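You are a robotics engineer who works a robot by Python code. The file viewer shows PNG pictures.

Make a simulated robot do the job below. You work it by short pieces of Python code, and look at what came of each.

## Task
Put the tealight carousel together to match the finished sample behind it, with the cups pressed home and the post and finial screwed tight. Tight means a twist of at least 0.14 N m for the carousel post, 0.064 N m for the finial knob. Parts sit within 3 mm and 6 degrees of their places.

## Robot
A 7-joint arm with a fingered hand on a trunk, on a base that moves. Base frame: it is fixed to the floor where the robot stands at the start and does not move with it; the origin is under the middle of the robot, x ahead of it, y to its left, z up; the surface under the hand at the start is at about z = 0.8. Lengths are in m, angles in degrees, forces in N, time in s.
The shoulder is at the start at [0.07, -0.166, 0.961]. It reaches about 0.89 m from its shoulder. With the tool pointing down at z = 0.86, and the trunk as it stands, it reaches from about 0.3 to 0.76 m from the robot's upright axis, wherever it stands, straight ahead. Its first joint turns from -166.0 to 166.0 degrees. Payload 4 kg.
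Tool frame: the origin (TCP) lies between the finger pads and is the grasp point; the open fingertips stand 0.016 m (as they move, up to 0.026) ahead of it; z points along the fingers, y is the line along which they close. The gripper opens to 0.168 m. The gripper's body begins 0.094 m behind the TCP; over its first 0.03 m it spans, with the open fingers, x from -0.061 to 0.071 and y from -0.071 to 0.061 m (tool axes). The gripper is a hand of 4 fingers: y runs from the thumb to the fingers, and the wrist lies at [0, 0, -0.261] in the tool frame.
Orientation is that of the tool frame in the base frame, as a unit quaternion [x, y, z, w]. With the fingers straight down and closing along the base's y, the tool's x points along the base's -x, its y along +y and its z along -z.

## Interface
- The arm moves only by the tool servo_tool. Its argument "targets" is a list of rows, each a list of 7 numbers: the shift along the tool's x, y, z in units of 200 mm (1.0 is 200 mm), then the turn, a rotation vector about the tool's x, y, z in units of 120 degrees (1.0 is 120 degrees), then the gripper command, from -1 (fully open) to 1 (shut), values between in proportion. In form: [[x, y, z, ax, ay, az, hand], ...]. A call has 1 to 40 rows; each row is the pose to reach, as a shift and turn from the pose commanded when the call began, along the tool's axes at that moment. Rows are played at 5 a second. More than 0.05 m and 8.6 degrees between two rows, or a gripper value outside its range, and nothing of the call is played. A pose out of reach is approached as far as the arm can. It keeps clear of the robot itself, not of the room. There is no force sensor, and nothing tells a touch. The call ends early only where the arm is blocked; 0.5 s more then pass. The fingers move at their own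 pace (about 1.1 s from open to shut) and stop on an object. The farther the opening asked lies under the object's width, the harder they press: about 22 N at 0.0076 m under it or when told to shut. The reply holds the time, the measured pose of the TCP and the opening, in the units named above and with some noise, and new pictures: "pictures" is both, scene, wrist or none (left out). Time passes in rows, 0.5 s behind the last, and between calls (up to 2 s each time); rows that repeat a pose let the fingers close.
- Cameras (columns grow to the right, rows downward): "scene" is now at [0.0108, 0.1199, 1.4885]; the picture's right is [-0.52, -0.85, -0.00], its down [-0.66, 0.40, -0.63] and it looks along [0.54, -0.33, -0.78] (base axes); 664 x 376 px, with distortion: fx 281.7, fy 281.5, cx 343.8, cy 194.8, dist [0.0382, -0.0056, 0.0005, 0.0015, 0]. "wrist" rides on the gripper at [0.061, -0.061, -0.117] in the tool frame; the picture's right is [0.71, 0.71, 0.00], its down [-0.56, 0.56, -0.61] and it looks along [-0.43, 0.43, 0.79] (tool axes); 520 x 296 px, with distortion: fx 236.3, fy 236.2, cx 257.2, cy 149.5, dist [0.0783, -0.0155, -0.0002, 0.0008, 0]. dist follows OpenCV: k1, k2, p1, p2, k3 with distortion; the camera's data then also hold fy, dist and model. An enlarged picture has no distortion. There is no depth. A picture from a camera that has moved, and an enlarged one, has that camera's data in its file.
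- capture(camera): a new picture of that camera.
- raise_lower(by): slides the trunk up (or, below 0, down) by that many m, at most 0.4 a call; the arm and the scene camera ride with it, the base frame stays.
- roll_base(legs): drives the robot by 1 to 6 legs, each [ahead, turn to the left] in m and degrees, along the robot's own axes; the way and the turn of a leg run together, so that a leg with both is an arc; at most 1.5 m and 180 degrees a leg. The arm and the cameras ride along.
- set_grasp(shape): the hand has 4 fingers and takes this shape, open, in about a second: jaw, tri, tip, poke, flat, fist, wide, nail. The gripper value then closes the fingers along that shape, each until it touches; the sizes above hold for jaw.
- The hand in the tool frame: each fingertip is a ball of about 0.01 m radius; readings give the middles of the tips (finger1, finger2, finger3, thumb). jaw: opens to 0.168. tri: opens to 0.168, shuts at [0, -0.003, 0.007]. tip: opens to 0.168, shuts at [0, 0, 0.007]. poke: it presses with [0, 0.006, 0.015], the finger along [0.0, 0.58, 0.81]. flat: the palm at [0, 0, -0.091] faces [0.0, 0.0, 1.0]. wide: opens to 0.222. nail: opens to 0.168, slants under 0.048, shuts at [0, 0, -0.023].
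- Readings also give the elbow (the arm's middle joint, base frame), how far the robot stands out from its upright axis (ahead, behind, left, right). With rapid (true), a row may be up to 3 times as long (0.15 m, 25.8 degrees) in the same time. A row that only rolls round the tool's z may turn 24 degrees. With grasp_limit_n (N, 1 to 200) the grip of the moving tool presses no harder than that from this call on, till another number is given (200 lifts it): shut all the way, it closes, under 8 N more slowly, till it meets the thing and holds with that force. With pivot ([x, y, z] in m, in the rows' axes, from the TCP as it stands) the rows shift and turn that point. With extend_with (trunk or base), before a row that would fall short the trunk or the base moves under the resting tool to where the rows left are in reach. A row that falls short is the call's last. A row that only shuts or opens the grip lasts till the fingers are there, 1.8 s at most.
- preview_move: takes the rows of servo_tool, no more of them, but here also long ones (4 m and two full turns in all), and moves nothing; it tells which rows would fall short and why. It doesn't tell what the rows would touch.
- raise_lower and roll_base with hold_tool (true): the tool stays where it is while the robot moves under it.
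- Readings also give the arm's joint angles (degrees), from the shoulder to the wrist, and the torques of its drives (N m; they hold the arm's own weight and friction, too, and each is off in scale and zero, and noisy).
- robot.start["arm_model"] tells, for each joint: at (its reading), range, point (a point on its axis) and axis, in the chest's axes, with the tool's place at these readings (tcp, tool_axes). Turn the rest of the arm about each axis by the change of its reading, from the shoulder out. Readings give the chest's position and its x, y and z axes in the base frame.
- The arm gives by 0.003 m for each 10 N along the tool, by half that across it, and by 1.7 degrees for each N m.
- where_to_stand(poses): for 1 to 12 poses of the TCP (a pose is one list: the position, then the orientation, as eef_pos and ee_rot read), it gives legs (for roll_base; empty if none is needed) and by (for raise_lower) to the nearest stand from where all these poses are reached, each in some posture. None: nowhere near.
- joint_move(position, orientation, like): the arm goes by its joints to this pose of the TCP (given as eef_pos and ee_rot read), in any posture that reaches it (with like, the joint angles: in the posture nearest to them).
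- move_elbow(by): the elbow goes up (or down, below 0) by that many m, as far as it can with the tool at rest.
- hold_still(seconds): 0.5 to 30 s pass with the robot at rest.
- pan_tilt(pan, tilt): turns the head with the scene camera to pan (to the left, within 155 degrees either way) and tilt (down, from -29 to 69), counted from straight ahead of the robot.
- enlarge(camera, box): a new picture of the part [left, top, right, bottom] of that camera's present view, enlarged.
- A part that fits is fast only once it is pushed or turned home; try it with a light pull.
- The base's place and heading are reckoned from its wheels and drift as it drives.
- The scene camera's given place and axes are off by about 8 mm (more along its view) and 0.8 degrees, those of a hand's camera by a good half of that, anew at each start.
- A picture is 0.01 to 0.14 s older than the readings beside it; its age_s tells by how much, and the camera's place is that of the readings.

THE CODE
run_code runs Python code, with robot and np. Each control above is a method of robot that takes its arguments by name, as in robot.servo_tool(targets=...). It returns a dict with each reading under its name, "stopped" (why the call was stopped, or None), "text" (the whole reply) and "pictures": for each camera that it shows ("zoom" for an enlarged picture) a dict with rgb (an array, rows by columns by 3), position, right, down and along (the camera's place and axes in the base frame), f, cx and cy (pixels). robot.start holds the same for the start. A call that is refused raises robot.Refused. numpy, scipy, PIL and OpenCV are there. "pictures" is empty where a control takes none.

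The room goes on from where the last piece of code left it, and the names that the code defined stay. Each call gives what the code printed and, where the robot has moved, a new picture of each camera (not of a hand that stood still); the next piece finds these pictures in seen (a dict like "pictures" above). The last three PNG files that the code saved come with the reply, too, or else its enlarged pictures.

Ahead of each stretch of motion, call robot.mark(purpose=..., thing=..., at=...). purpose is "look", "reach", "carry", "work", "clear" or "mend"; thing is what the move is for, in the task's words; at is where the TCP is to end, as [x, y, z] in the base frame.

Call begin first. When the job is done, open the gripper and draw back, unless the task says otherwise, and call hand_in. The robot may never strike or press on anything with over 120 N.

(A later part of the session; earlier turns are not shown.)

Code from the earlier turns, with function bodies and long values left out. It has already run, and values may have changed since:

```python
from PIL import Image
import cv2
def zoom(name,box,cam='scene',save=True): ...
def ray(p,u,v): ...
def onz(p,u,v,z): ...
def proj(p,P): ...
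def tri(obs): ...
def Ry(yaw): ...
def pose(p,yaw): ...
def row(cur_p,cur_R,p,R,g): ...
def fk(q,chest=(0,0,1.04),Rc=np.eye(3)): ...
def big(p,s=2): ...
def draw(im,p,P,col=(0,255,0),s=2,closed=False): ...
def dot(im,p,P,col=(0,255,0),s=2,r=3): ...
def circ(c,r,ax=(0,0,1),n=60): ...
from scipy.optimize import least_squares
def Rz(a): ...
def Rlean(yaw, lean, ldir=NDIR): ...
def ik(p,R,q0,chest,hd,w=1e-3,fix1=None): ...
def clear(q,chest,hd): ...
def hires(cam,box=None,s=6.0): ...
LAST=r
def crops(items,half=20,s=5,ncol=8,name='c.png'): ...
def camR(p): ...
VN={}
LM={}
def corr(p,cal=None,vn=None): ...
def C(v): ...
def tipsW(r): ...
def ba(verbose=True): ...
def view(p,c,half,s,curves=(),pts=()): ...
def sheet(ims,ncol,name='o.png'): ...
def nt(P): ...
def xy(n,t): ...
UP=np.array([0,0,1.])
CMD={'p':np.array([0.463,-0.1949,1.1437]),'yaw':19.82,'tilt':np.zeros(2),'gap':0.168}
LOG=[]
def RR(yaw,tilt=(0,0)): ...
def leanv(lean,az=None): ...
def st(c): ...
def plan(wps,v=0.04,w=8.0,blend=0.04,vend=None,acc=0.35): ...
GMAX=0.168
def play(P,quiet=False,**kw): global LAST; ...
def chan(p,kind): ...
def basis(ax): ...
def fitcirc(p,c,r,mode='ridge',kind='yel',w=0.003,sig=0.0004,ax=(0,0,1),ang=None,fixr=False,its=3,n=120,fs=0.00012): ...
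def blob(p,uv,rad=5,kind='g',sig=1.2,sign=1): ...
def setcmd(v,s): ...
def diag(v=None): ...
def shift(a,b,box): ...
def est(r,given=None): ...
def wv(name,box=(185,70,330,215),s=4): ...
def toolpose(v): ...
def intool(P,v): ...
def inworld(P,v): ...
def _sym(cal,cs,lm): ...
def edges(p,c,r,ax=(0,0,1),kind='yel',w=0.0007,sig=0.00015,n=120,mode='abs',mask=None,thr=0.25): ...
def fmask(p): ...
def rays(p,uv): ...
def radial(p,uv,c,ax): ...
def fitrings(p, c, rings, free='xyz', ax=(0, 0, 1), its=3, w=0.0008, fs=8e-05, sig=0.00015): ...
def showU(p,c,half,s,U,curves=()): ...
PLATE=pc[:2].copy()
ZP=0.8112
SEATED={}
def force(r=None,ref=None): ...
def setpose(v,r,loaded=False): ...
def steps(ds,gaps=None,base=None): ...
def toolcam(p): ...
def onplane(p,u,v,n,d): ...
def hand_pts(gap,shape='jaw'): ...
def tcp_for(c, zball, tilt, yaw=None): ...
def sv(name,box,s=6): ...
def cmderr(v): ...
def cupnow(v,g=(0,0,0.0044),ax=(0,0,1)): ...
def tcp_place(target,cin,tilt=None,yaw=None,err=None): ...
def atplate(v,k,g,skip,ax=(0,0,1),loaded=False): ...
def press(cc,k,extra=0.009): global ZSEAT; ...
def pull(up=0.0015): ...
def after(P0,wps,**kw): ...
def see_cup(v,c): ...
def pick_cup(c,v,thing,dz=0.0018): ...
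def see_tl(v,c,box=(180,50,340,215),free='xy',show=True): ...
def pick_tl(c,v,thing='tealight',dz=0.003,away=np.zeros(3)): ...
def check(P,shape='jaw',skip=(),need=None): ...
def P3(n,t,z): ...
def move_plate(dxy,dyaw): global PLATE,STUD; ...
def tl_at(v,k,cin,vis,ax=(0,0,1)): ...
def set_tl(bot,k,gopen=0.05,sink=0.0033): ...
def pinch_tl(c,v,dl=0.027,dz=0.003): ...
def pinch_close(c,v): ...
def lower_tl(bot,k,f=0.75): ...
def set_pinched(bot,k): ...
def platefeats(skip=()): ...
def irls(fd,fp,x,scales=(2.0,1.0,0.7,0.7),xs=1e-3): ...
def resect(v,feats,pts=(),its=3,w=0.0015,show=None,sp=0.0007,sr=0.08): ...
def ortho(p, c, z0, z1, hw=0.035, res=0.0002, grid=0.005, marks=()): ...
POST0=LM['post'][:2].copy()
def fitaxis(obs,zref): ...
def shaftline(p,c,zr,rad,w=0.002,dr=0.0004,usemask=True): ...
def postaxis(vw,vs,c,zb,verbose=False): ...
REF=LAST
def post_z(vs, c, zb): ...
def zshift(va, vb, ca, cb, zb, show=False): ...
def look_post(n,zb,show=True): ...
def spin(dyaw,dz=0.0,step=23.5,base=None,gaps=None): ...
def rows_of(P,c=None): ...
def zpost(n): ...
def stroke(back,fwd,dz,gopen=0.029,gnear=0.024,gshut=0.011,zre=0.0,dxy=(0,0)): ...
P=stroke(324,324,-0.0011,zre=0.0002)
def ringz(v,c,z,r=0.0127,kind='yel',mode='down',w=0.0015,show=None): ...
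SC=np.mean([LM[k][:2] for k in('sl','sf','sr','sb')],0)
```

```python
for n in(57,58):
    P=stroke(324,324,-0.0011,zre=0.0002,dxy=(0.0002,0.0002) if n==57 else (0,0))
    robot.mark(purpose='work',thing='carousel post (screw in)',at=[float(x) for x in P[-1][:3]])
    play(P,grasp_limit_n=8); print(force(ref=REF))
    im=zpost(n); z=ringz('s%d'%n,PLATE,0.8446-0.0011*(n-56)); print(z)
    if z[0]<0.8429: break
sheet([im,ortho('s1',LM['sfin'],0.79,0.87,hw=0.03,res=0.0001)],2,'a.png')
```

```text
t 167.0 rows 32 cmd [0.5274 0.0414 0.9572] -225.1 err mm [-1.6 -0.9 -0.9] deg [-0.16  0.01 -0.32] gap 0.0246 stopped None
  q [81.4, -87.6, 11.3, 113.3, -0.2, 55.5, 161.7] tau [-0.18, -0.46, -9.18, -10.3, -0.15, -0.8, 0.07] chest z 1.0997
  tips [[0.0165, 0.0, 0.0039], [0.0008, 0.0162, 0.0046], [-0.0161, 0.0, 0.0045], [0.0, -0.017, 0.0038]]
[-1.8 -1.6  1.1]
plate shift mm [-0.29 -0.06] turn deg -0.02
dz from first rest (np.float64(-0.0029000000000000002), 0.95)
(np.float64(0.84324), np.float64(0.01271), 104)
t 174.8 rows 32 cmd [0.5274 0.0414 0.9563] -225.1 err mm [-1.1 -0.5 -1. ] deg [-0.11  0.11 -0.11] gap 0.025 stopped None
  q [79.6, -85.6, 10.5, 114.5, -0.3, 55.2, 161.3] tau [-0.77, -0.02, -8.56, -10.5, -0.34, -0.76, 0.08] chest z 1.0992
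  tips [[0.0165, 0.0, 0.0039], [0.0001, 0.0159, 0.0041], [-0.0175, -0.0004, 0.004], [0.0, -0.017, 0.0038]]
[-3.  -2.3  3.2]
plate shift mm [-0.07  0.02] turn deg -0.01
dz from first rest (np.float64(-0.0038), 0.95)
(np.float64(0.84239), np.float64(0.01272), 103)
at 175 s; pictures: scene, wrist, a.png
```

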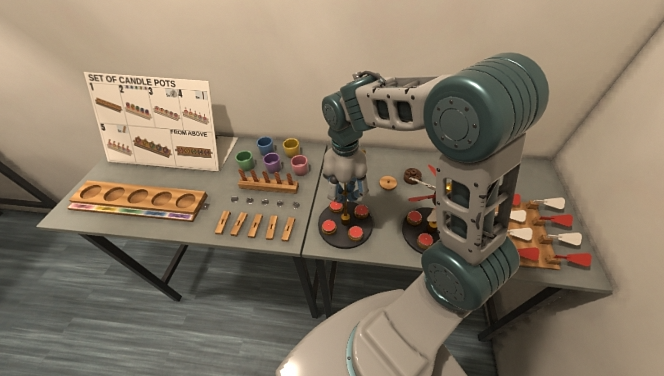

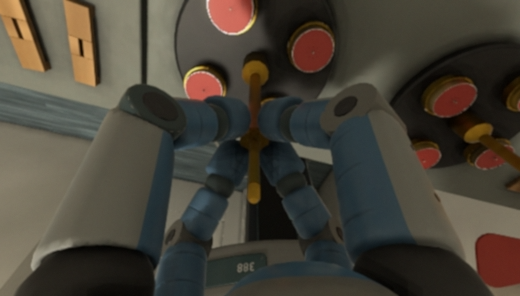

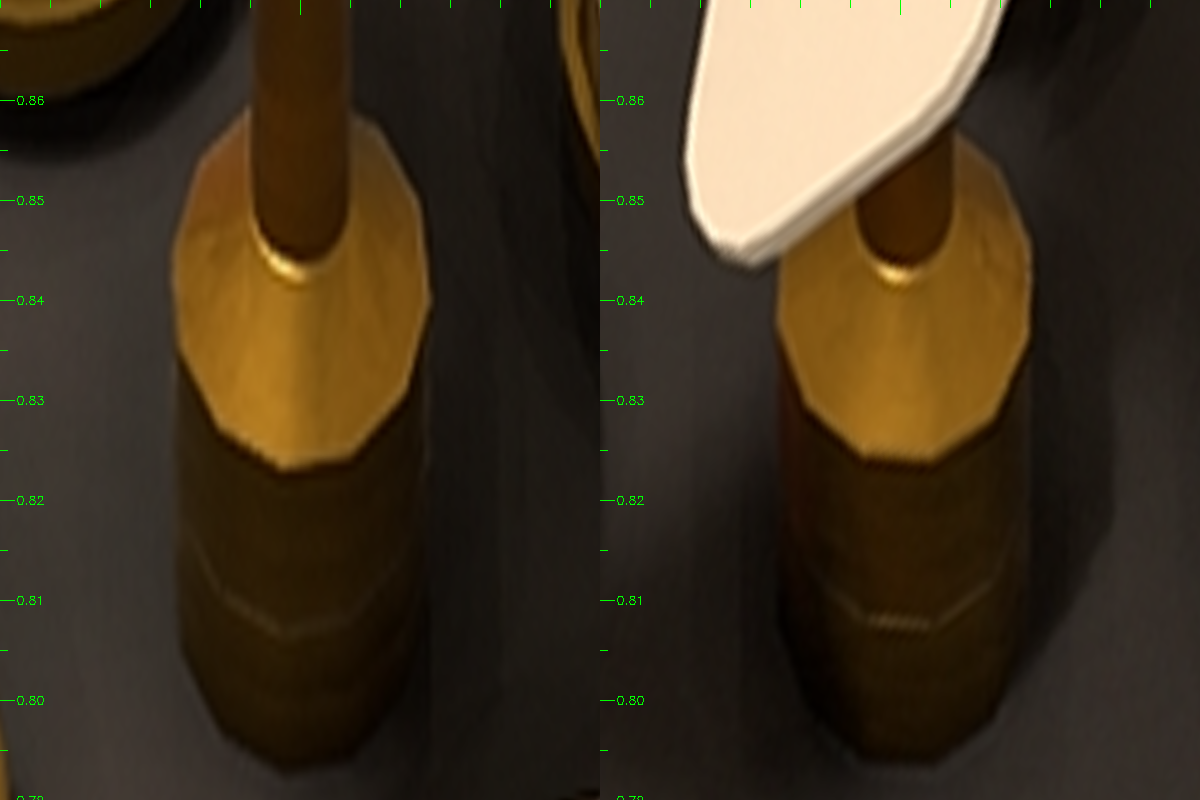

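```python
def facet(v,c,z,r=0.0127,n=12,kind='yel',mode='down'):
    p=C(v); c3=np.array([c[0],c[1],z]); E=edges(p,c3,r,UP,kind,0.0008,0.00015,n=240,mode=mode,thr=0.35,mask=fmask(p))
    d=rays(p,E); W=p['position']+d*((z-p['position'][2])/d[:,2])[:,None]-c3; a=np.arctan2(W[:,1],W[:,0]); rr=np.hypot(W[:,0],W[:,1])
    A=np.stack([np.ones_like(a),np.cos(a),np.sin(a),np.cos(2*a),np.sin(2*a),np.cos(n*a),np.sin(n*a)],1)
    x=least_squares(lambda y:A@y-rr,[r,0,0,0,0,0,0],loss='soft_l1',f_scale=0.0001,x_scale=1e-3).x
    return round(np.degrees(np.arctan2(x[6],x[5]))/n,1),round(np.hypot(x[5],x[6])*1e3,3)
for v,z in(('s54',0.84635),('s55',0.84574),('s56',0.84461),('s57',0.8433),('s58',0.8424)): print(v,facet(v,PLATE,z),facet(v,PLATE,z,n=10))
P=stroke(324,140,-0.0004,zre=0.0002,dxy=(-0.0006,-0.0005))
robot.mark(purpose='work',thing='carousel post (tighten)',at=[float(x) for x in P[-1][:3]])
play(P,grasp_limit_n=8); print(force(ref=REF))
NV=[59]
def state():
    n=NV[0]; NV[0]+=1; im=zpost(n); z=ringz('s%d'%n,PLATE,0.842); print('yaw',round(CMD['yaw'],1),'ring',z,'facet',facet('s%d'%n,PLATE,z[0]),'tau7',LAST['joint torques'][6],'q7',LAST['joint angles'][6]); return im
im=state()
```

```text
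s54 (np.float64(12.4), np.float64(0.16)) (np.float64(-0.6), np.float64(0.035))
s55 (np.float64(1.3), np.float64(0.142)) (np.float64(-10.3), np.float64(0.036))
s56 (np.float64(10.5), np.float64(0.167)) (np.float64(-3.8), np.float64(0.029))
s57 (np.float64(1.0), np.float64(0.149)) (np.float64(15.5), np.float64(0.042))
s58 (np.float64(12.0), np.float64(0.16)) (np.float64(-0.9), np.float64(0.023))
t 180.9 rows 24 cmd [0.5268 0.0409 0.9561] -41.1 err mm [-0.7  0.5 -0.7] deg [-0.16  0.01 -0.26] gap 0.0264 stopped None
  q [75.8, -81.6, 7.9, 117.4, -0.2, 54.7, -22.7] tau [0.24, 1.16, -7.75, -8.39, 0.55, 0.53, 0.08] chest z 1.0972
  tips [[0.0165, 0.0, 0.0039], [-0.0004, 0.017, 0.004], [-0.0171, -0.0005, 0.0048], [0.0, -0.017, 0.0038]]
[-0.3  1.8  4.3]
plate shift mm [-0.01  0.06] turn deg -0.02
dz from first rest (np.float64(-0.0041), 0.94)
yaw -41.1 ring (np.float64(0.84201), np.float64(0.01273), 105) facet (np.float64(-6.5), np.float64(0.147)) tau7 0.08 q7 -22.7
at 181 s; pictures: scene, wrist, 814_zoom.png, 815_zoom.png
```

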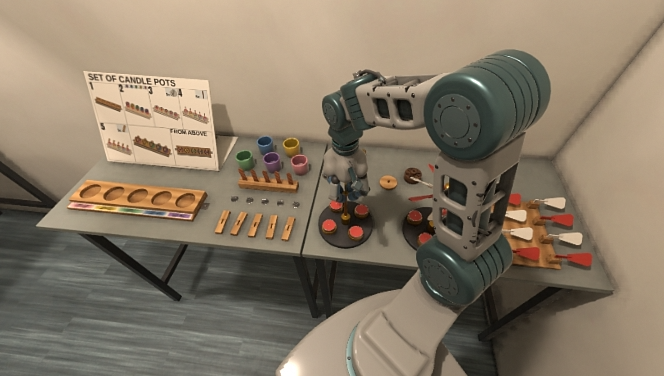

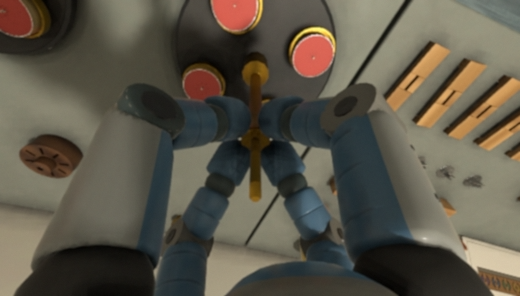

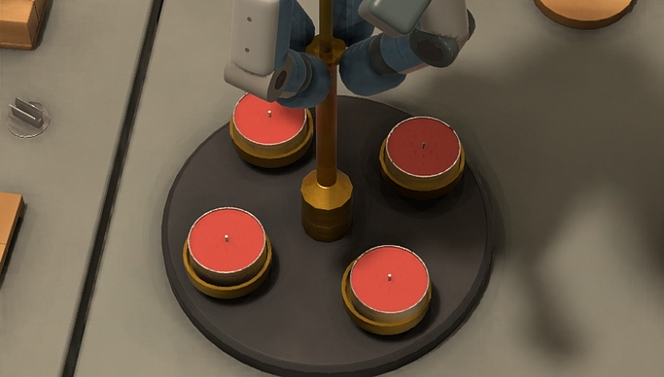

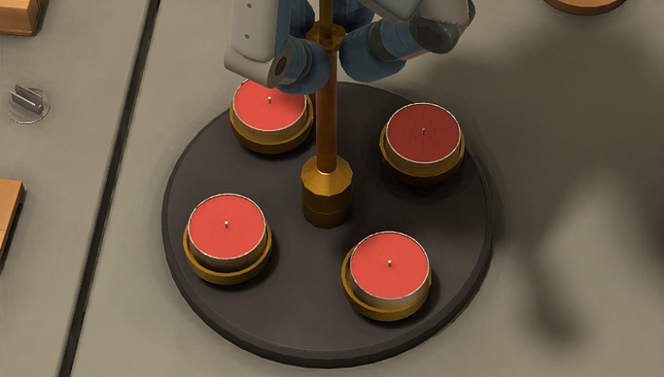

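```python
fprev=-6.5
def turn(dy,dz=0.0,n=2,**kw):
    s=st(CMD); P=np.tile(s,(n,1)); u=np.arange(1,n+1)/n; P[:,3]-=dy*u; P[:,2]+=dz*u
    play(P,quiet=True,**kw)
for i in range(4):
    turn(40,-0.0001); im=state(); f=facet('s%d'%(NV[0]-1),PLATE,0.8417)[0]
    lag=((f-(fprev-40))+5)%30-5; print('   lag mod 30:',round(lag,1),force(ref=REF)); fprev=f
    if lag>3 or LAST['joint torques'][6]>0.16: break
sheet([im,ortho('s1',LM['sfin'],0.79,0.87,hw=0.03,res=0.0001)],2,'a.png')
```

```text
plate shift mm [-0.06 -0.  ] turn deg -0.01
dz from first rest (np.float64(-0.0044), 0.96)
yaw -81.1 ring (np.float64(0.84177), np.float64(0.01272), 100) facet (np.float64(13.8), np.float64(0.142)) tau7 0.06 q7 16.9
   lag mod 30: 0.3 [0.2 2.1 4.8]
plate shift mm [-0.06  0.03] turn deg -0.01
dz from first rest (np.float64(-0.0045000000000000005), 0.94)
yaw -121.1 ring (np.float64(0.84162), np.float64(0.01272), 102) facet (np.float64(9.0), np.float64(0.169)) tau7 0.09 q7 56.5
   lag mod 30: 5.2 [-1.4  0.2  4.1]
at 183 s; pictures: scene, wrist, a.png
```

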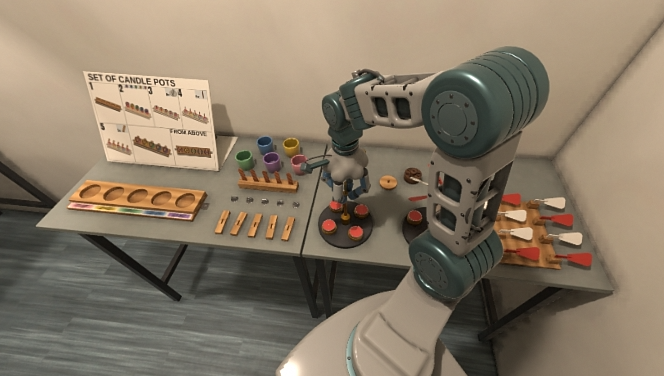

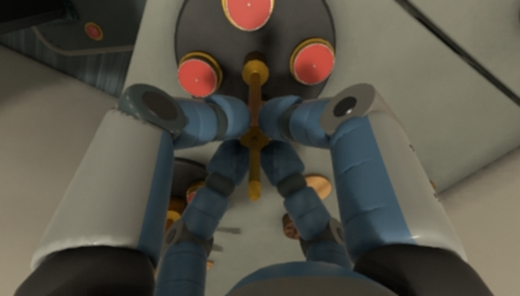

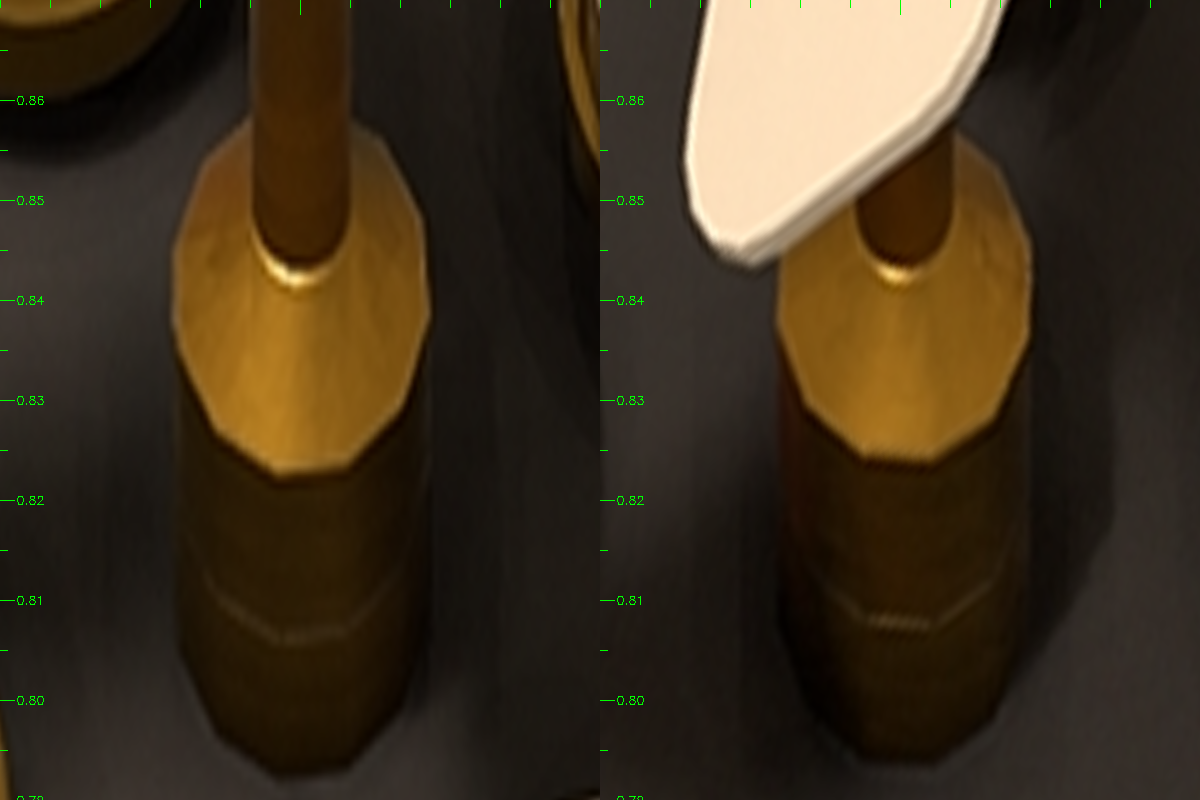

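```python
def tstep(dy,**kw):
    global fprev
    turn(dy,0,n=1 if dy<=22 else 2,**kw); state(); f=facet('s%d'%(NV[0]-1),PLATE,0.8416)[0]
    print('   post turned (mod 30):',round((fprev-f+3)%30-3,1),'of',dy,force(ref=REF),LAST['fingertips'],LAST['finger_gap']); fprev=f
tstep(20)
```

```text
plate shift mm [-0.05  0.08] turn deg -0.02
dz from first rest (np.float64(-0.0047), 0.98)
yaw -141.1 ring (np.float64(0.84165), np.float64(0.0127), 101) facet (np.float64(5.1), np.float64(0.154)) tau7 0.04 q7 76.3
   post turned (mod 30): 3.9 of 20 [-0.4 -1.6  5.3] [[0.0165, 0.0, 0.0039], [-0.0001, 0.0152, 0.0032], [-0.0163, 0.0001, 0.0037], [0.0001, -0.0175, 0.0054]] 0.0252
at 183 s; pictures: scene, wrist, 825_zoom.png, 826_zoom.png
```

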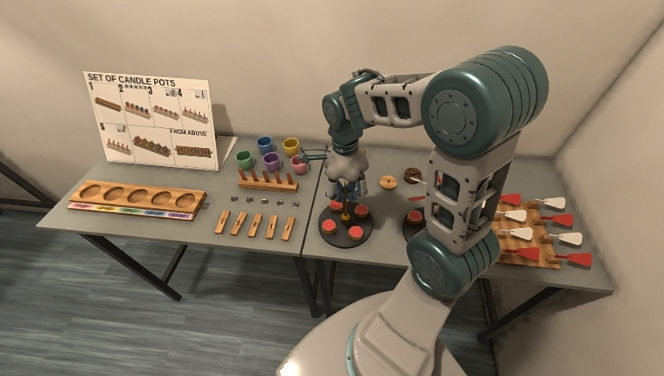

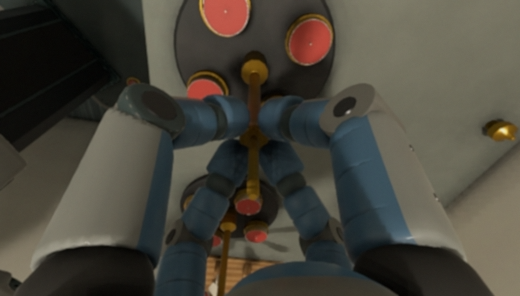

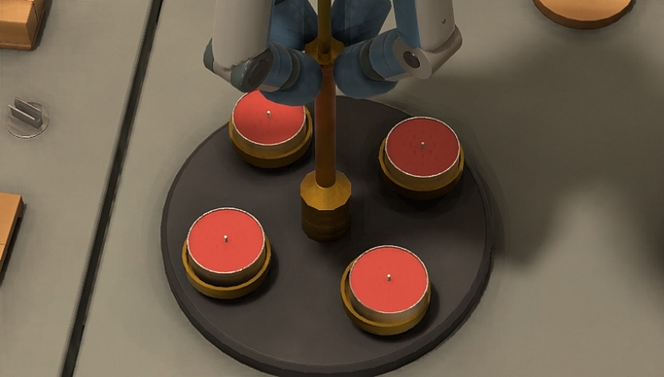

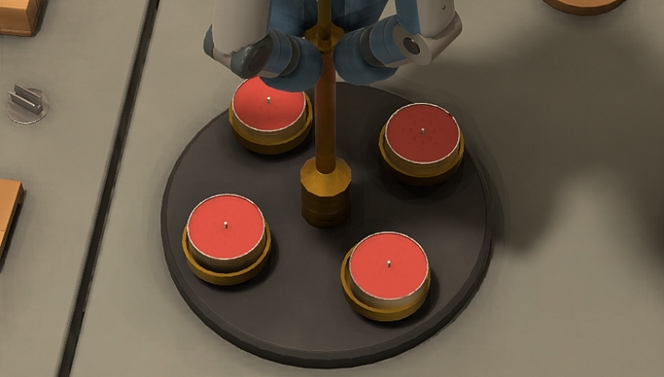

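```python
robot.mark(purpose='work',thing='carousel post (tighten)',at=[float(x) for x in CMD['p']])
play(steps([0],[0.002]),grasp_limit_n=200); print(force(ref=REF))
tstep(20)
p=wv('wx',(200,90,310,200),5); Image.fromarray(p['rgb']).save('a.png')
```

```text
t 184.0 rows 1 cmd [0.5268 0.0409 0.9559] -141.1 err mm [-1.1 -2.1 -1.6] deg [-0.24  0.01  0.22] gap 0.0264 stopped None
  q [68.9, -74.1, 4.3, 122.1, 0.0, 53.7, 76.0] tau [-0.56, -0.54, -8.18, -10.19, -0.48, 0.11, 0.0] chest z 1.0972
  tips [[0.0144, 0.0003, 0.0033], [0.0003, 0.0139, 0.0024], [-0.0163, 0.0001, 0.0037], [-0.0003, -0.0172, 0.0027]]
[-0.7 -2.2  2.7]
plate shift mm [0.11 0.26] turn deg -0.01
dz from first rest (np.float64(-0.0047), 0.98)
yaw -161.1 ring (np.float64(0.84174), np.float64(0.01272), 102) facet (np.float64(-8.8), np.float64(0.162)) tau7 0.25 q7 96.3
   post turned (mod 30): 13.9 of 20 [ 0.2 -3.1  2.4] [[0.0144, 0.0003, 0.0033], [0.0003, 0.0139, 0.0024], [-0.0154, -0.0002, 0.004], [-0.0003, -0.0172, 0.0027]] 0.0264
at 185 s; pictures: scene, wrist, a.png
```

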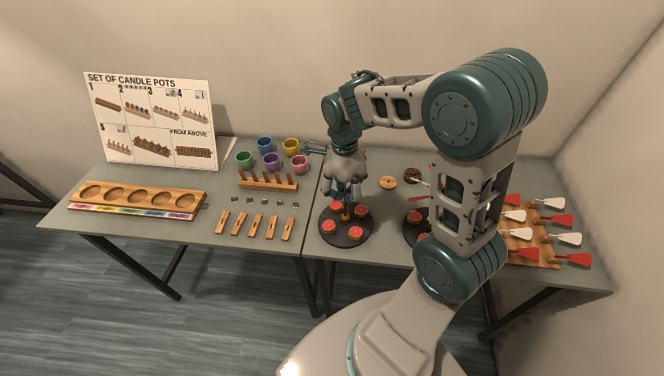

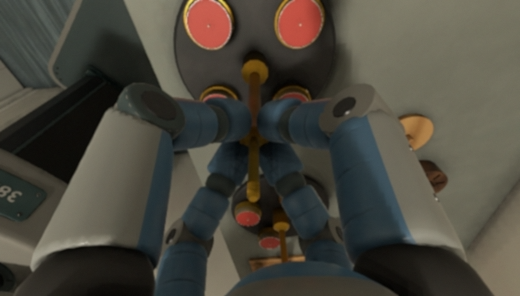

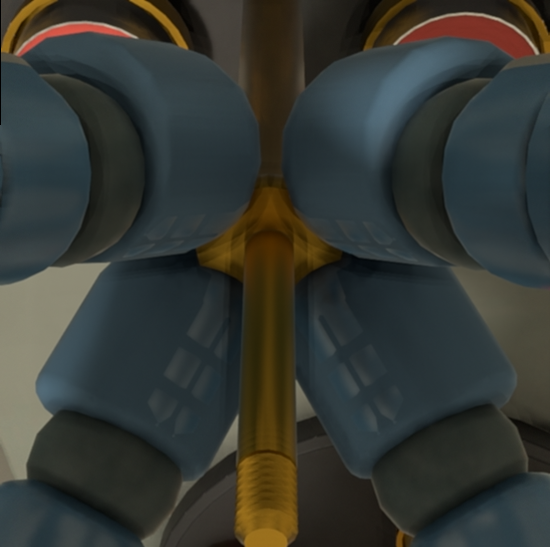

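```python
tstep(6)
print(LAST['joint torques'])
z7=[r['joint torques'][6] for s,r in LOG[:60]]; print('free readings of joint 7: mean',np.mean(z7).round(3),'sd',np.std(z7).round(3))
```

```text
plate shift mm [-0.09  0.07] turn deg -0.01
dz from first rest (np.float64(-0.0049), 0.98)
yaw -167.1 ring (np.float64(0.84146), np.float64(0.01272), 102) facet (np.float64(-12.9), np.float64(0.158)) tau7 0.26 q7 102.3
   post turned (mod 30): 4.1 of 6 [ 1.1 -3.6  2.7] [[0.0144, 0.0003, 0.0033], [0.0003, 0.0139, 0.0024], [-0.0154, -0.0002, 0.004], [-0.0003, -0.0172, 0.0027]] 0.0264
[-0.99, -1.23, -8.27, -9.45, -1.03, -0.03, 0.26]
free readings of joint 7: mean 0.016 sd 0.04
at 185 s; pictures: scene, wrist, 840_zoom.png, 841_zoom.png
```

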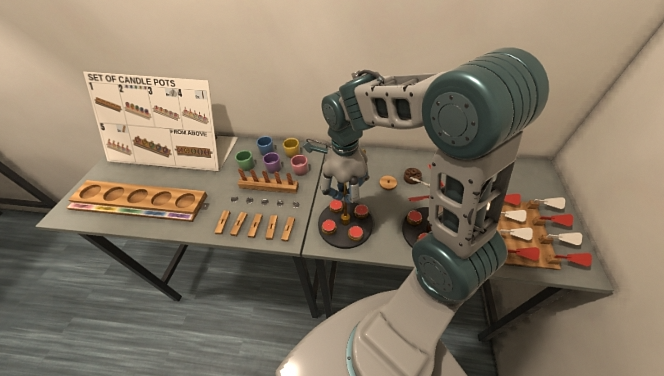

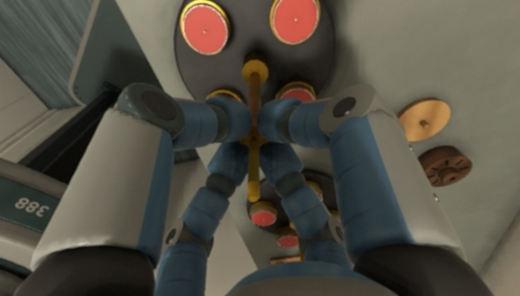

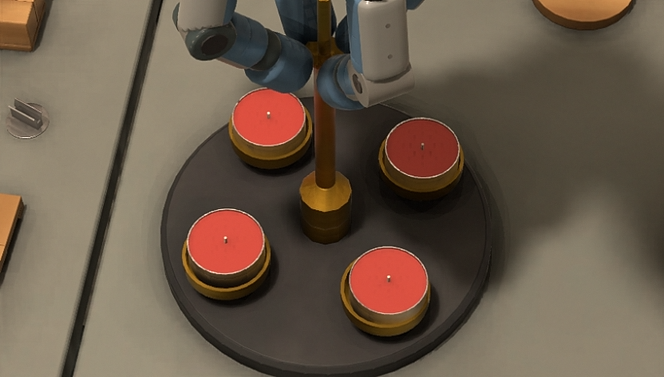

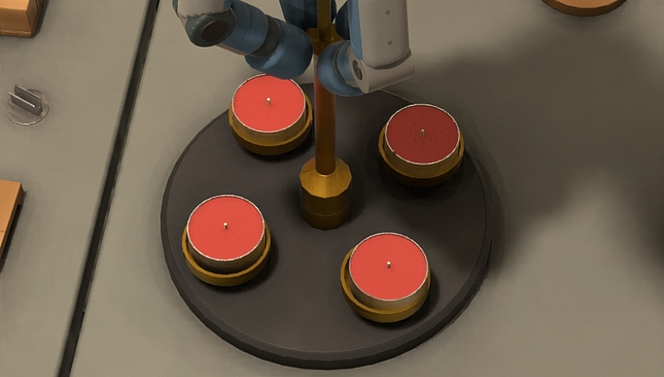

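```python
tstep(8)
print(LAST['joint torques'])
def hubview(v,c,z,half=0.036,res=0.0001):
    # the picture resampled on a level plane (x up the page, y to the left)
    p=C(v) if isinstance(v,str) else v; a=np.arange(half,-half,-res); X,Y=np.meshgrid(a,a,indexing='ij')
    Pw=np.stack([X+c[0],Y+c[1],np.full_like(X,z)],-1); uv=proj(p,Pw.reshape(-1,3)).reshape(*X.shape,2).astype(np.float32)
    im=cv2.remap(p['rgb'],uv[...,0],uv[...,1],cv2.INTER_CUBIC)
    for x in np.arange(-0.2,0.2,0.005):
        i=int(round((half-x)/res)); l=14 if abs(x)<1e-6 else 7; cv2.line(im,(i,0),(i,l),(0,255,0),1); cv2.line(im,(0,i),(l,i),(0,255,0),1)
    return im
def gam(im,g=0.6): return (np.clip((im/255.)**g,0,1)*255).astype(np.uint8)
sheet([gam(hubview(v,LM['hub'],0.8235)) for v in('w1','s1')]+[gam(ortho(v,LM['hub'],0.775,0.847,hw=0.036,res=0.0001)) for v in('s1','w2')],2)
```

```text
plate shift mm [-0.1   0.09] turn deg -0.02
dz from first rest (np.float64(-0.0047), 0.95)
yaw -175.1 ring (np.float64(0.84144), np.float64(0.01272), 103) facet (np.float64(11.9), np.float64(0.171)) tau7 0.27 q7 110.0
   post turned (mod 30): 5.2 of 8 [ 1.6 -1.9  2. ] [[0.0154, -0.0006, 0.0044], [0.0003, 0.0139, 0.0024], [-0.0154, -0.0002, 0.004], [-0.0003, -0.0172, 0.0027]] 0.0264
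[-0.6, -0.64, -8.43, -9.03, -0.6, 0.28, 0.27]
at 186 s; pictures: scene, wrist, o.png
```

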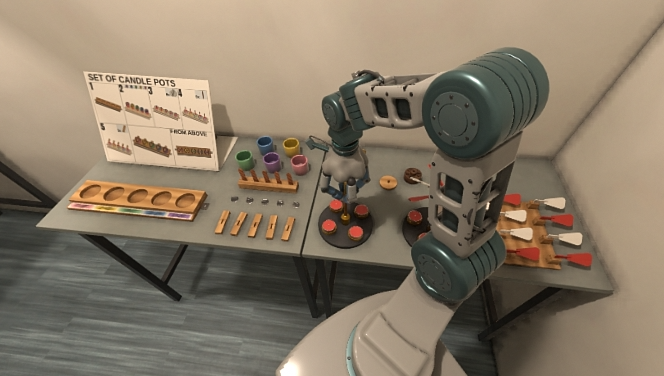

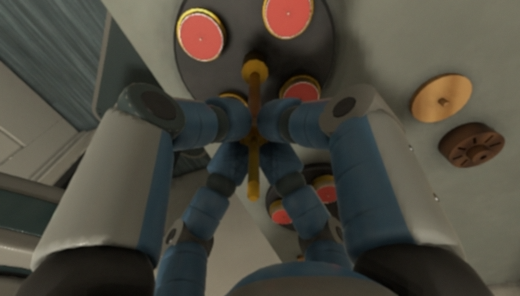

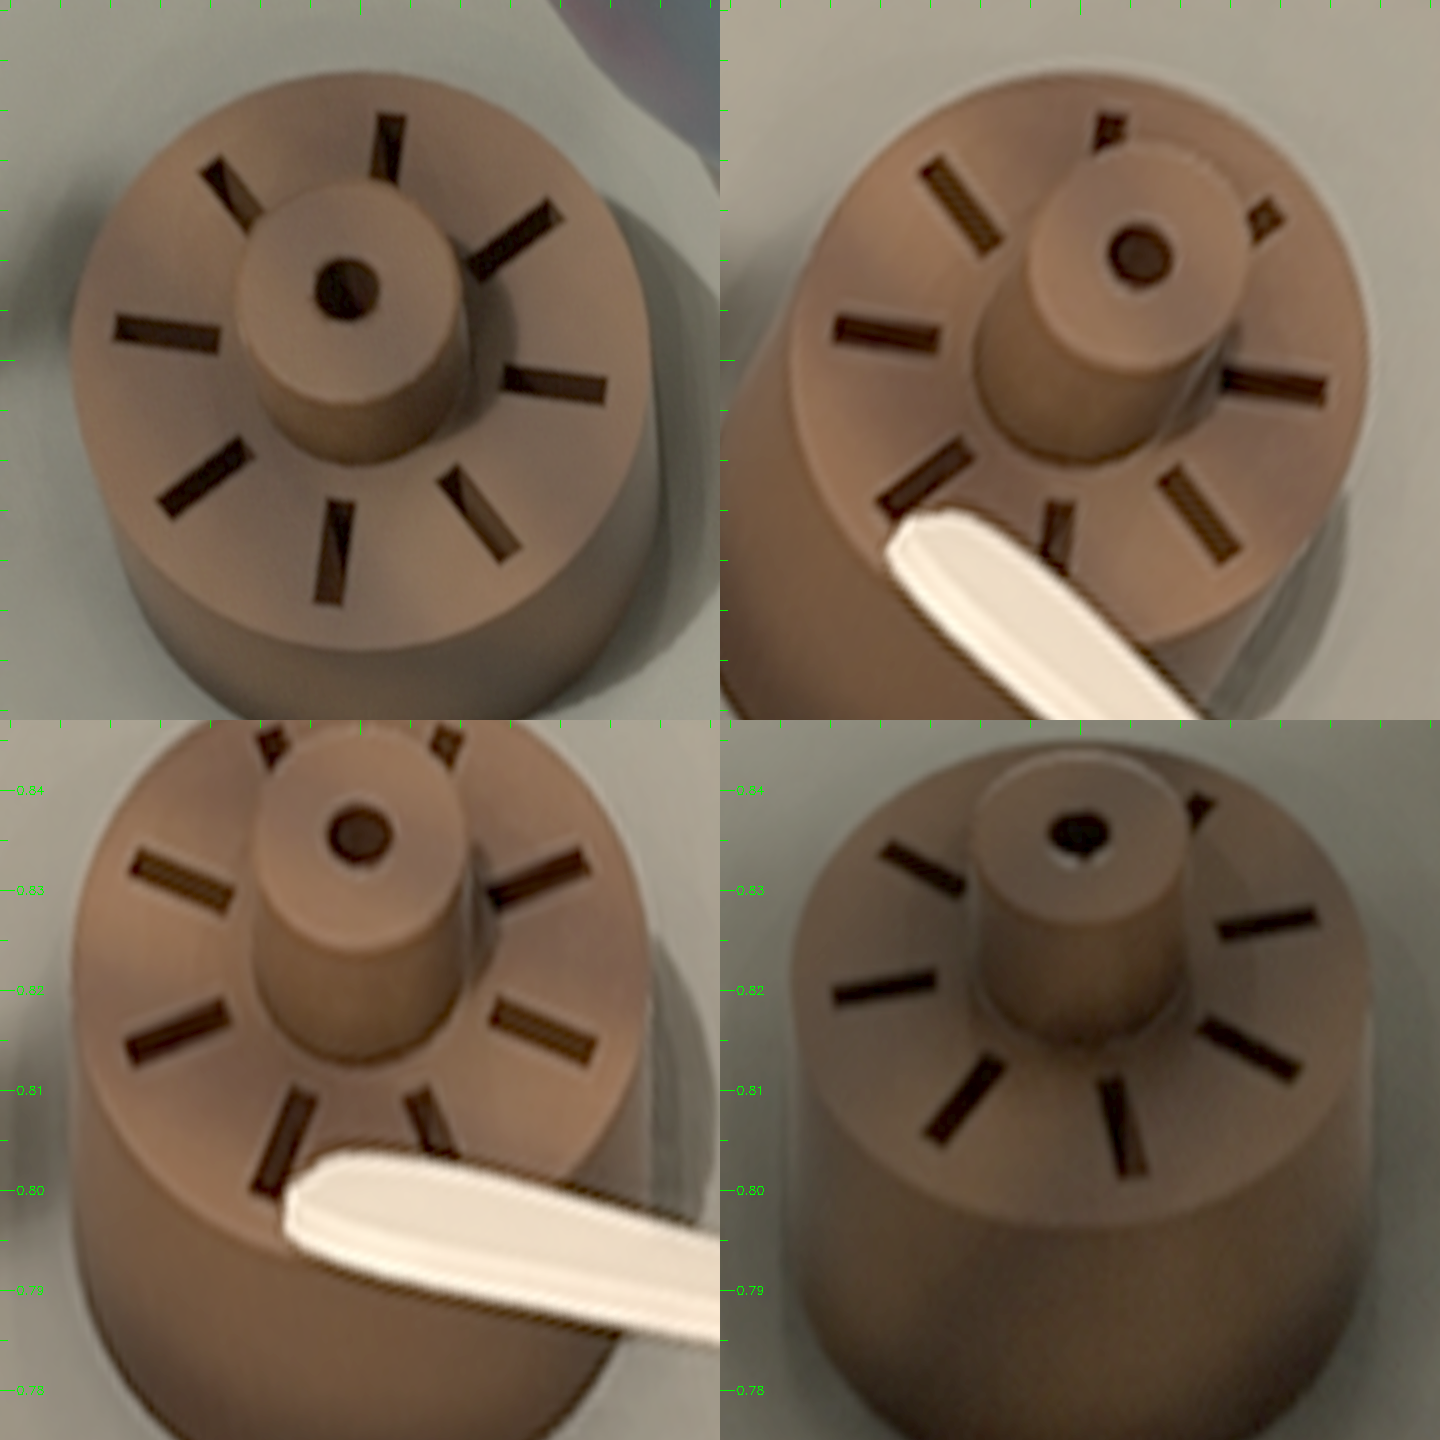

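```python
def px(v,c,half,s): return view(v,c,half,s)
ims=[px('s2',(640,690),(140,70),4),px('s0',(1210,555),(140,70),4),px('w0',(370,140),(140,70),4),px('w0',(220,200),(140,70),4)]
sheet([gam(i,0.8) for i in ims],1,'a.png') 
sheet([gam(i,0.8) for i in ims[:2]],1,'a.png'); sheet([gam(i,0.8) for i in ims[2:]],1,'b.png')
sheet([gam(px('w1',(600,200),(330,290),2),0.8)],1,'c.png')
```

```text
at 186 s; pictures: a.png, b.png, c.png
```

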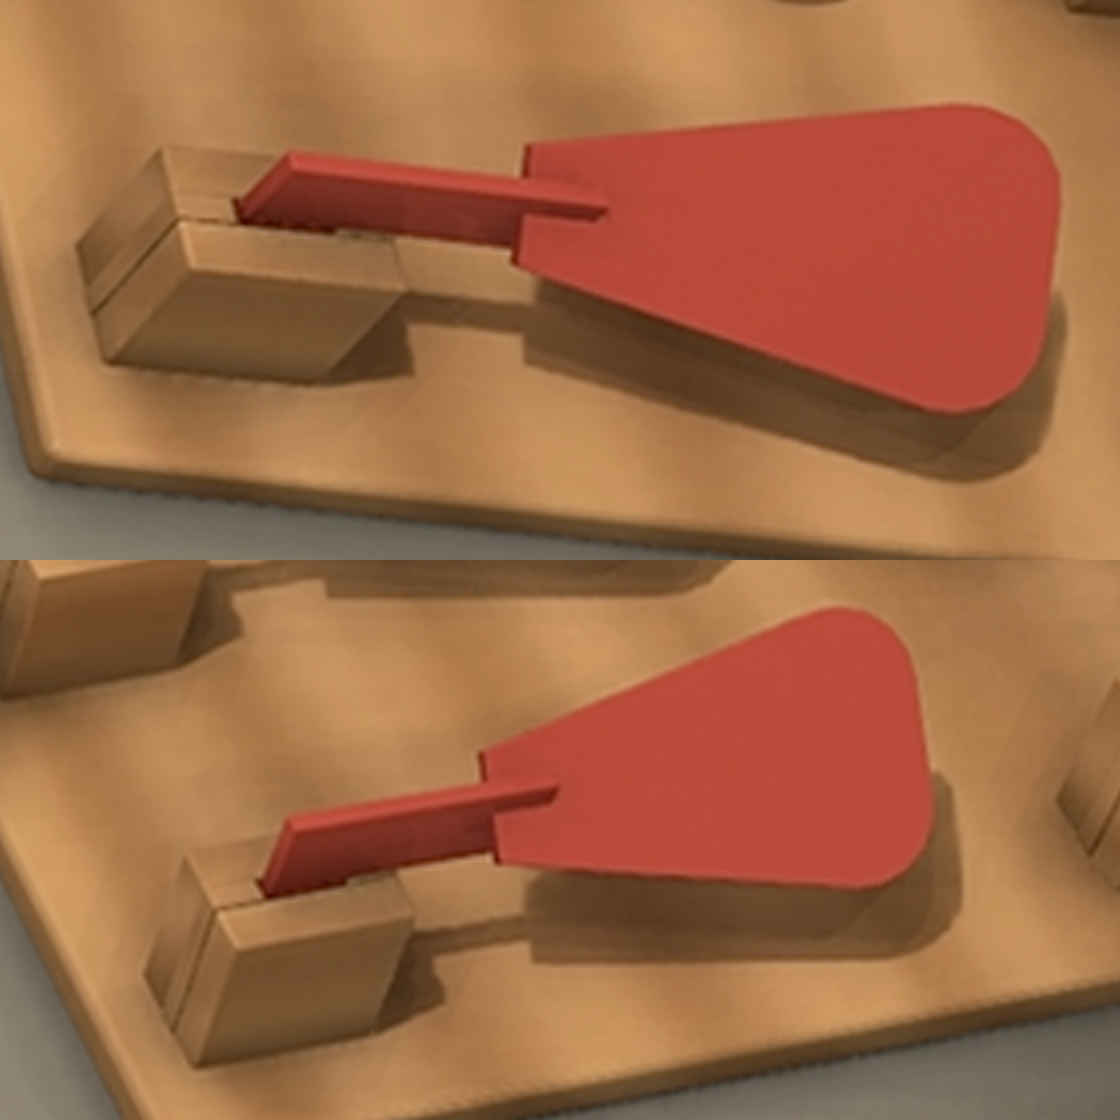

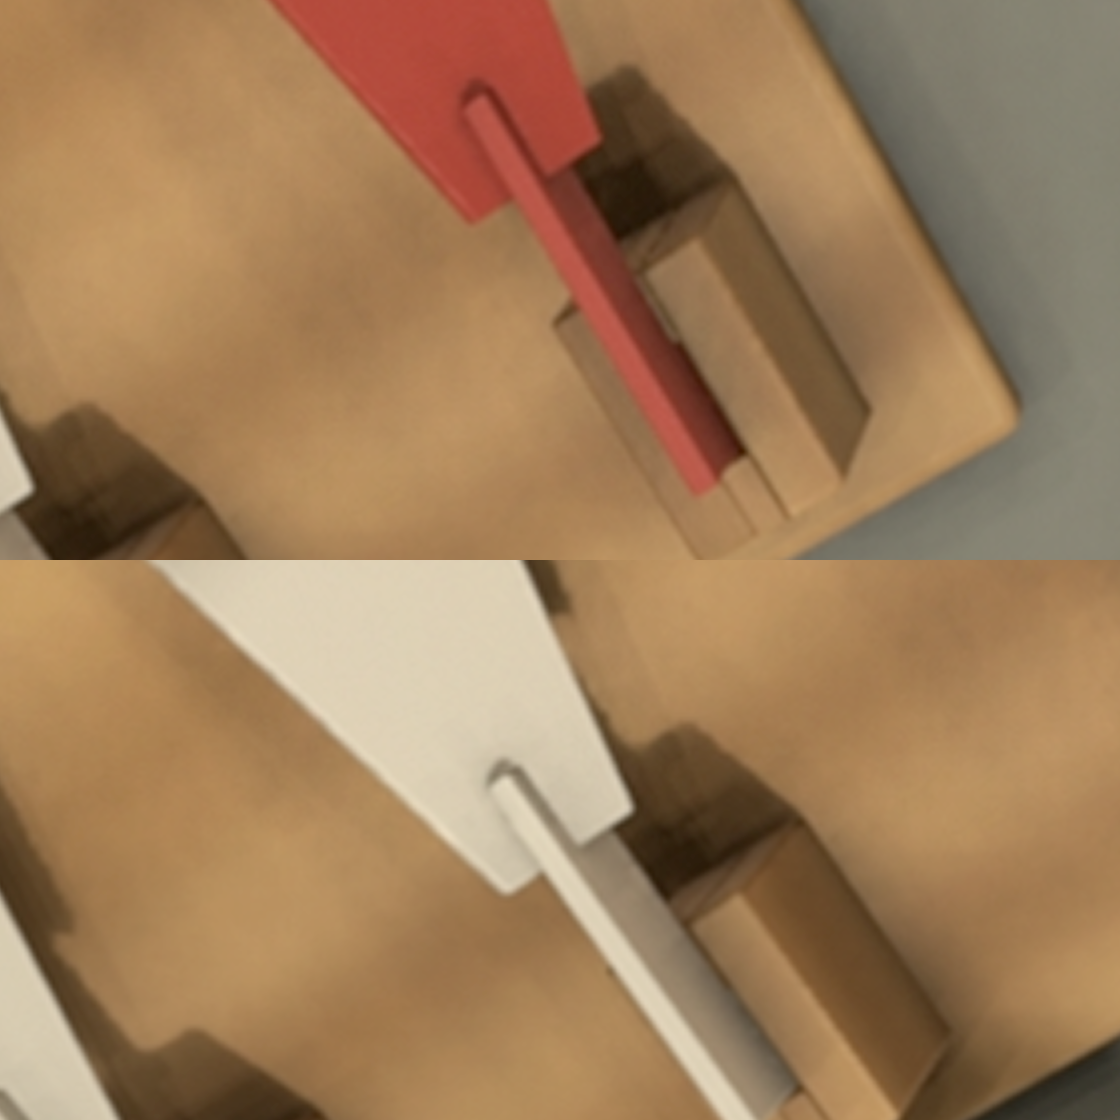

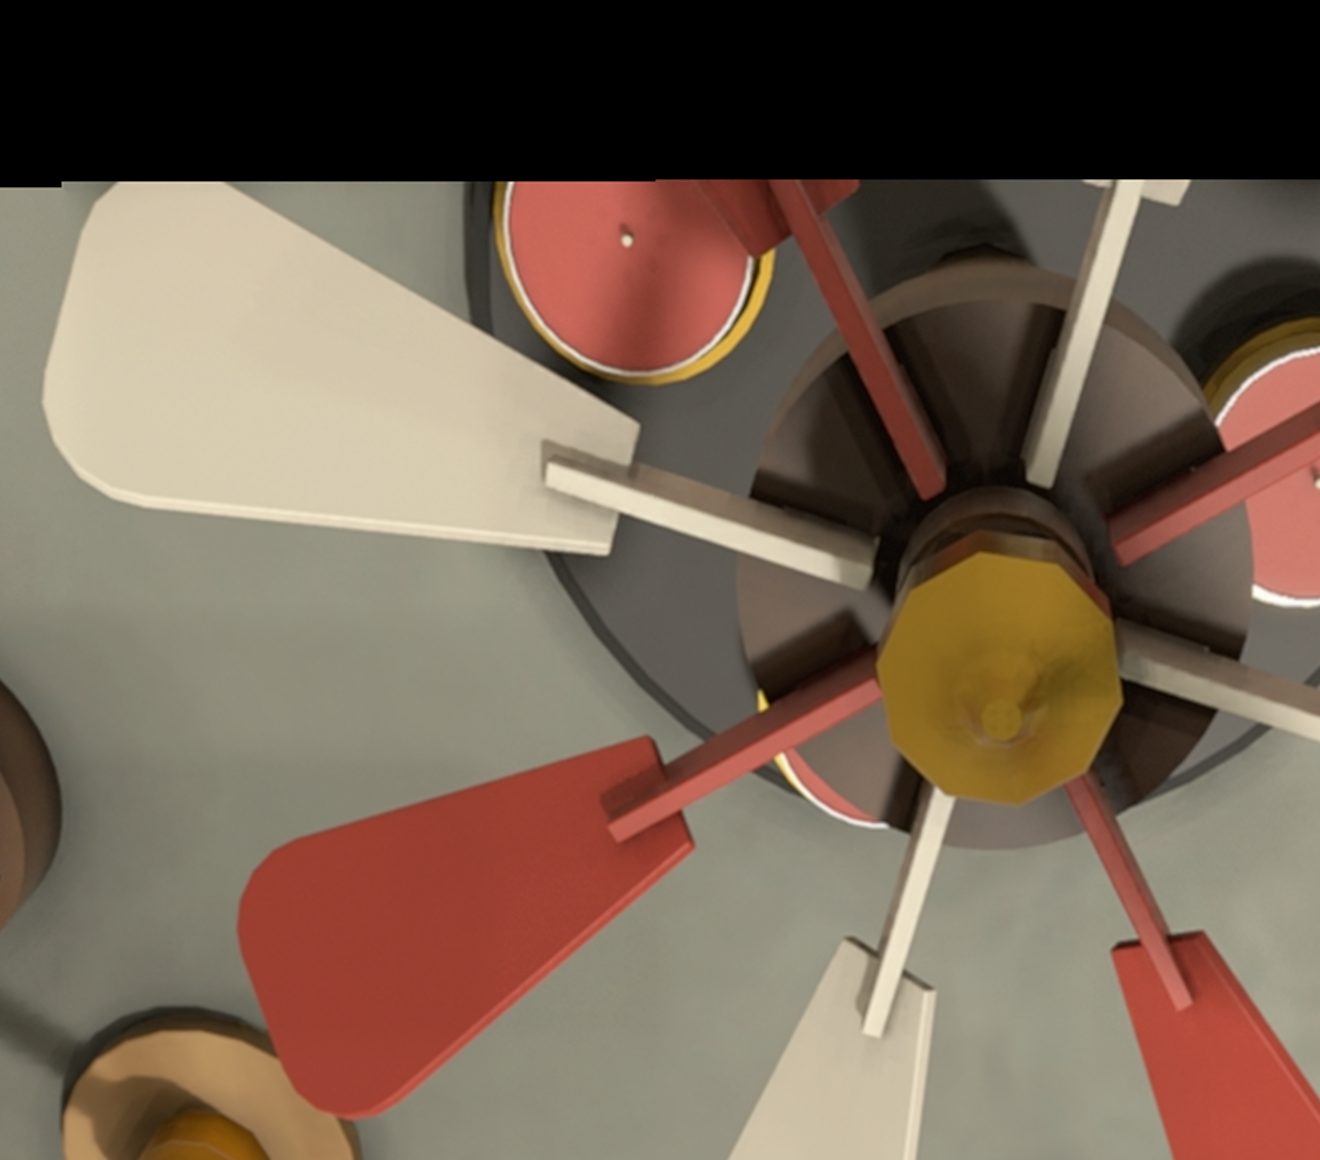

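```python
def cp(c,half,s,xy_): return (c[0]+xy_[0]/s-half[0],c[1]+xy_[1]/s-half[1])
H=(140,70); FE={}
for k,a,b,c in [('in',(293,160),(293,261),(708,490)),('out',(606,204),(557,223),(475,100)),('rootfar',(531,144),(487,189),(473,221)),('rootnear',(521,266),(503,298),(600,136)),('blk_nl',(188,267),(236,390),(843,479)),('blk_nr',(404,288),(413,357),(702,238)),('blk_nl_bot',(107,362),(197,506),(870,410))]:
    FE[k],e=tri([(C('s2'),*cp((640,690),H,4,a)),(C('s0'),*cp((1210,555),H,4,b)),(C('w0'),*cp((370,140),H,4,c))]); print(k,FE[k],nt(FE[k]),e)
d=FE['out']-FE['in']; print(np.linalg.norm(d),np.degrees(np.arctan2(d[1],d[0])),d[2])
ex=np.array([d[0],d[1],0]); ex/=np.linalg.norm(ex); ey=np.cross(UP,ex)
for k in FE: q=FE[k]-FE['in']; print(k,np.array([q@ex,q@ey,q[2]])*1e3)
q=FE['rootfar']-FE['rootnear']; print('pitch',np.degrees(np.arctan2(q[2],q@ey)),np.linalg.norm(q))
def planeview(v,o,e1,e2,r1,r2,res=0.0001):
    p=C(v) if isinstance(v,str) else v; a=np.arange(r1[0],r1[1],res); b=np.arange(r2[1],r2[0],-res); A,B=np.meshgrid(a,b)
    Pw=np.array(o)+A[...,None]*e1+B[...,None]*e2; uv=proj(p,Pw.reshape(-1,3)).reshape(*A.shape,2).astype(np.float32)
    im=gam(cv2.remap(p['rgb'],uv[...,0],uv[...,1],cv2.INTER_CUBIC),0.8)
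    for x in np.arange(-0.2,0.2,0.005):
        L=abs(x*100-round(x*100))<0.01; i=int(round((x-r1[0])/res)); j=int(round((r2[1]-x)/res))
        cv2.line(im,(i,0),(i,12 if L else 6),(0,255,0),1); cv2.line(im,(0,j),(12 if L else 6,j),(0,255,0),1)
        if L: cv2.putText(im,'%d'%round(x*1e3),(i-8,26),0,0.4,(0,255,0),1); cv2.putText(im,'%d'%round(x*1e3),(14,j+4),0,0.4,(0,255,0),1)
    return im
ev=q/np.linalg.norm(q); ev=ev-ex*(ev@ex); ev/=np.linalg.norm(ev); vo=(FE['rootfar']+FE['rootnear'])/2; vo=vo-ex*((vo-FE['in'])@ex)
sheet([planeview('s2',FE['in']-ey*0.0012,ex,UP,(-0.015,0.1),(-0.04,0.012)),planeview('s2',vo,ex,ev,(-0.015,0.1),(-0.025,0.025))],1)
```

```text
in [ 0.3355 -0.3619  0.8456] [ 0.4312 -0.24  ] [0.0001, 0.0001, 0.0001]
out [ 0.3246 -0.3949  0.8436] [ 0.4311 -0.2748] [0.0, 0.0003, 0.0003]
rootfar [ 0.332  -0.3895  0.8457] [ 0.4364 -0.2673] [0.0003, 0.0003, 0.0]
rootnear [ 0.3216 -0.3857  0.8376] [ 0.4254 -0.267 ] [0.0001, 0.0001, 0.0002]
blk_nl [ 0.3308 -0.3527  0.8317] [ 0.4238 -0.2328] [0.0003, 0.0001, 0.0002]
blk_nr [ 0.3233 -0.3745  0.8324] [ 0.4235 -0.2558] [0.0005, 0.0004, 0.0001]
blk_nl_bot [ 0.3306 -0.3528  0.8086] [ 0.4237 -0.2329] [0.0002, 0.0002, 0.0]
0.03481198419947647 -108.22873629575342 -0.0020321387927974
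in [0. 0. 0.]
out [34.7526 -0.     -2.0321]
rootfar [27.2948  5.3149  0.0676]
rootnear [26.9595 -5.699  -8.0178]
blk_nl [ -7.225   -7.3626 -13.9416]
blk_nr [ 15.7584  -7.6308 -13.2258]
blk_nl_bot [ -7.0568  -7.5202 -37.0086]
pitch 36.28251181690823 0.013667127528585777
at 186 s; pictures: o.png
```

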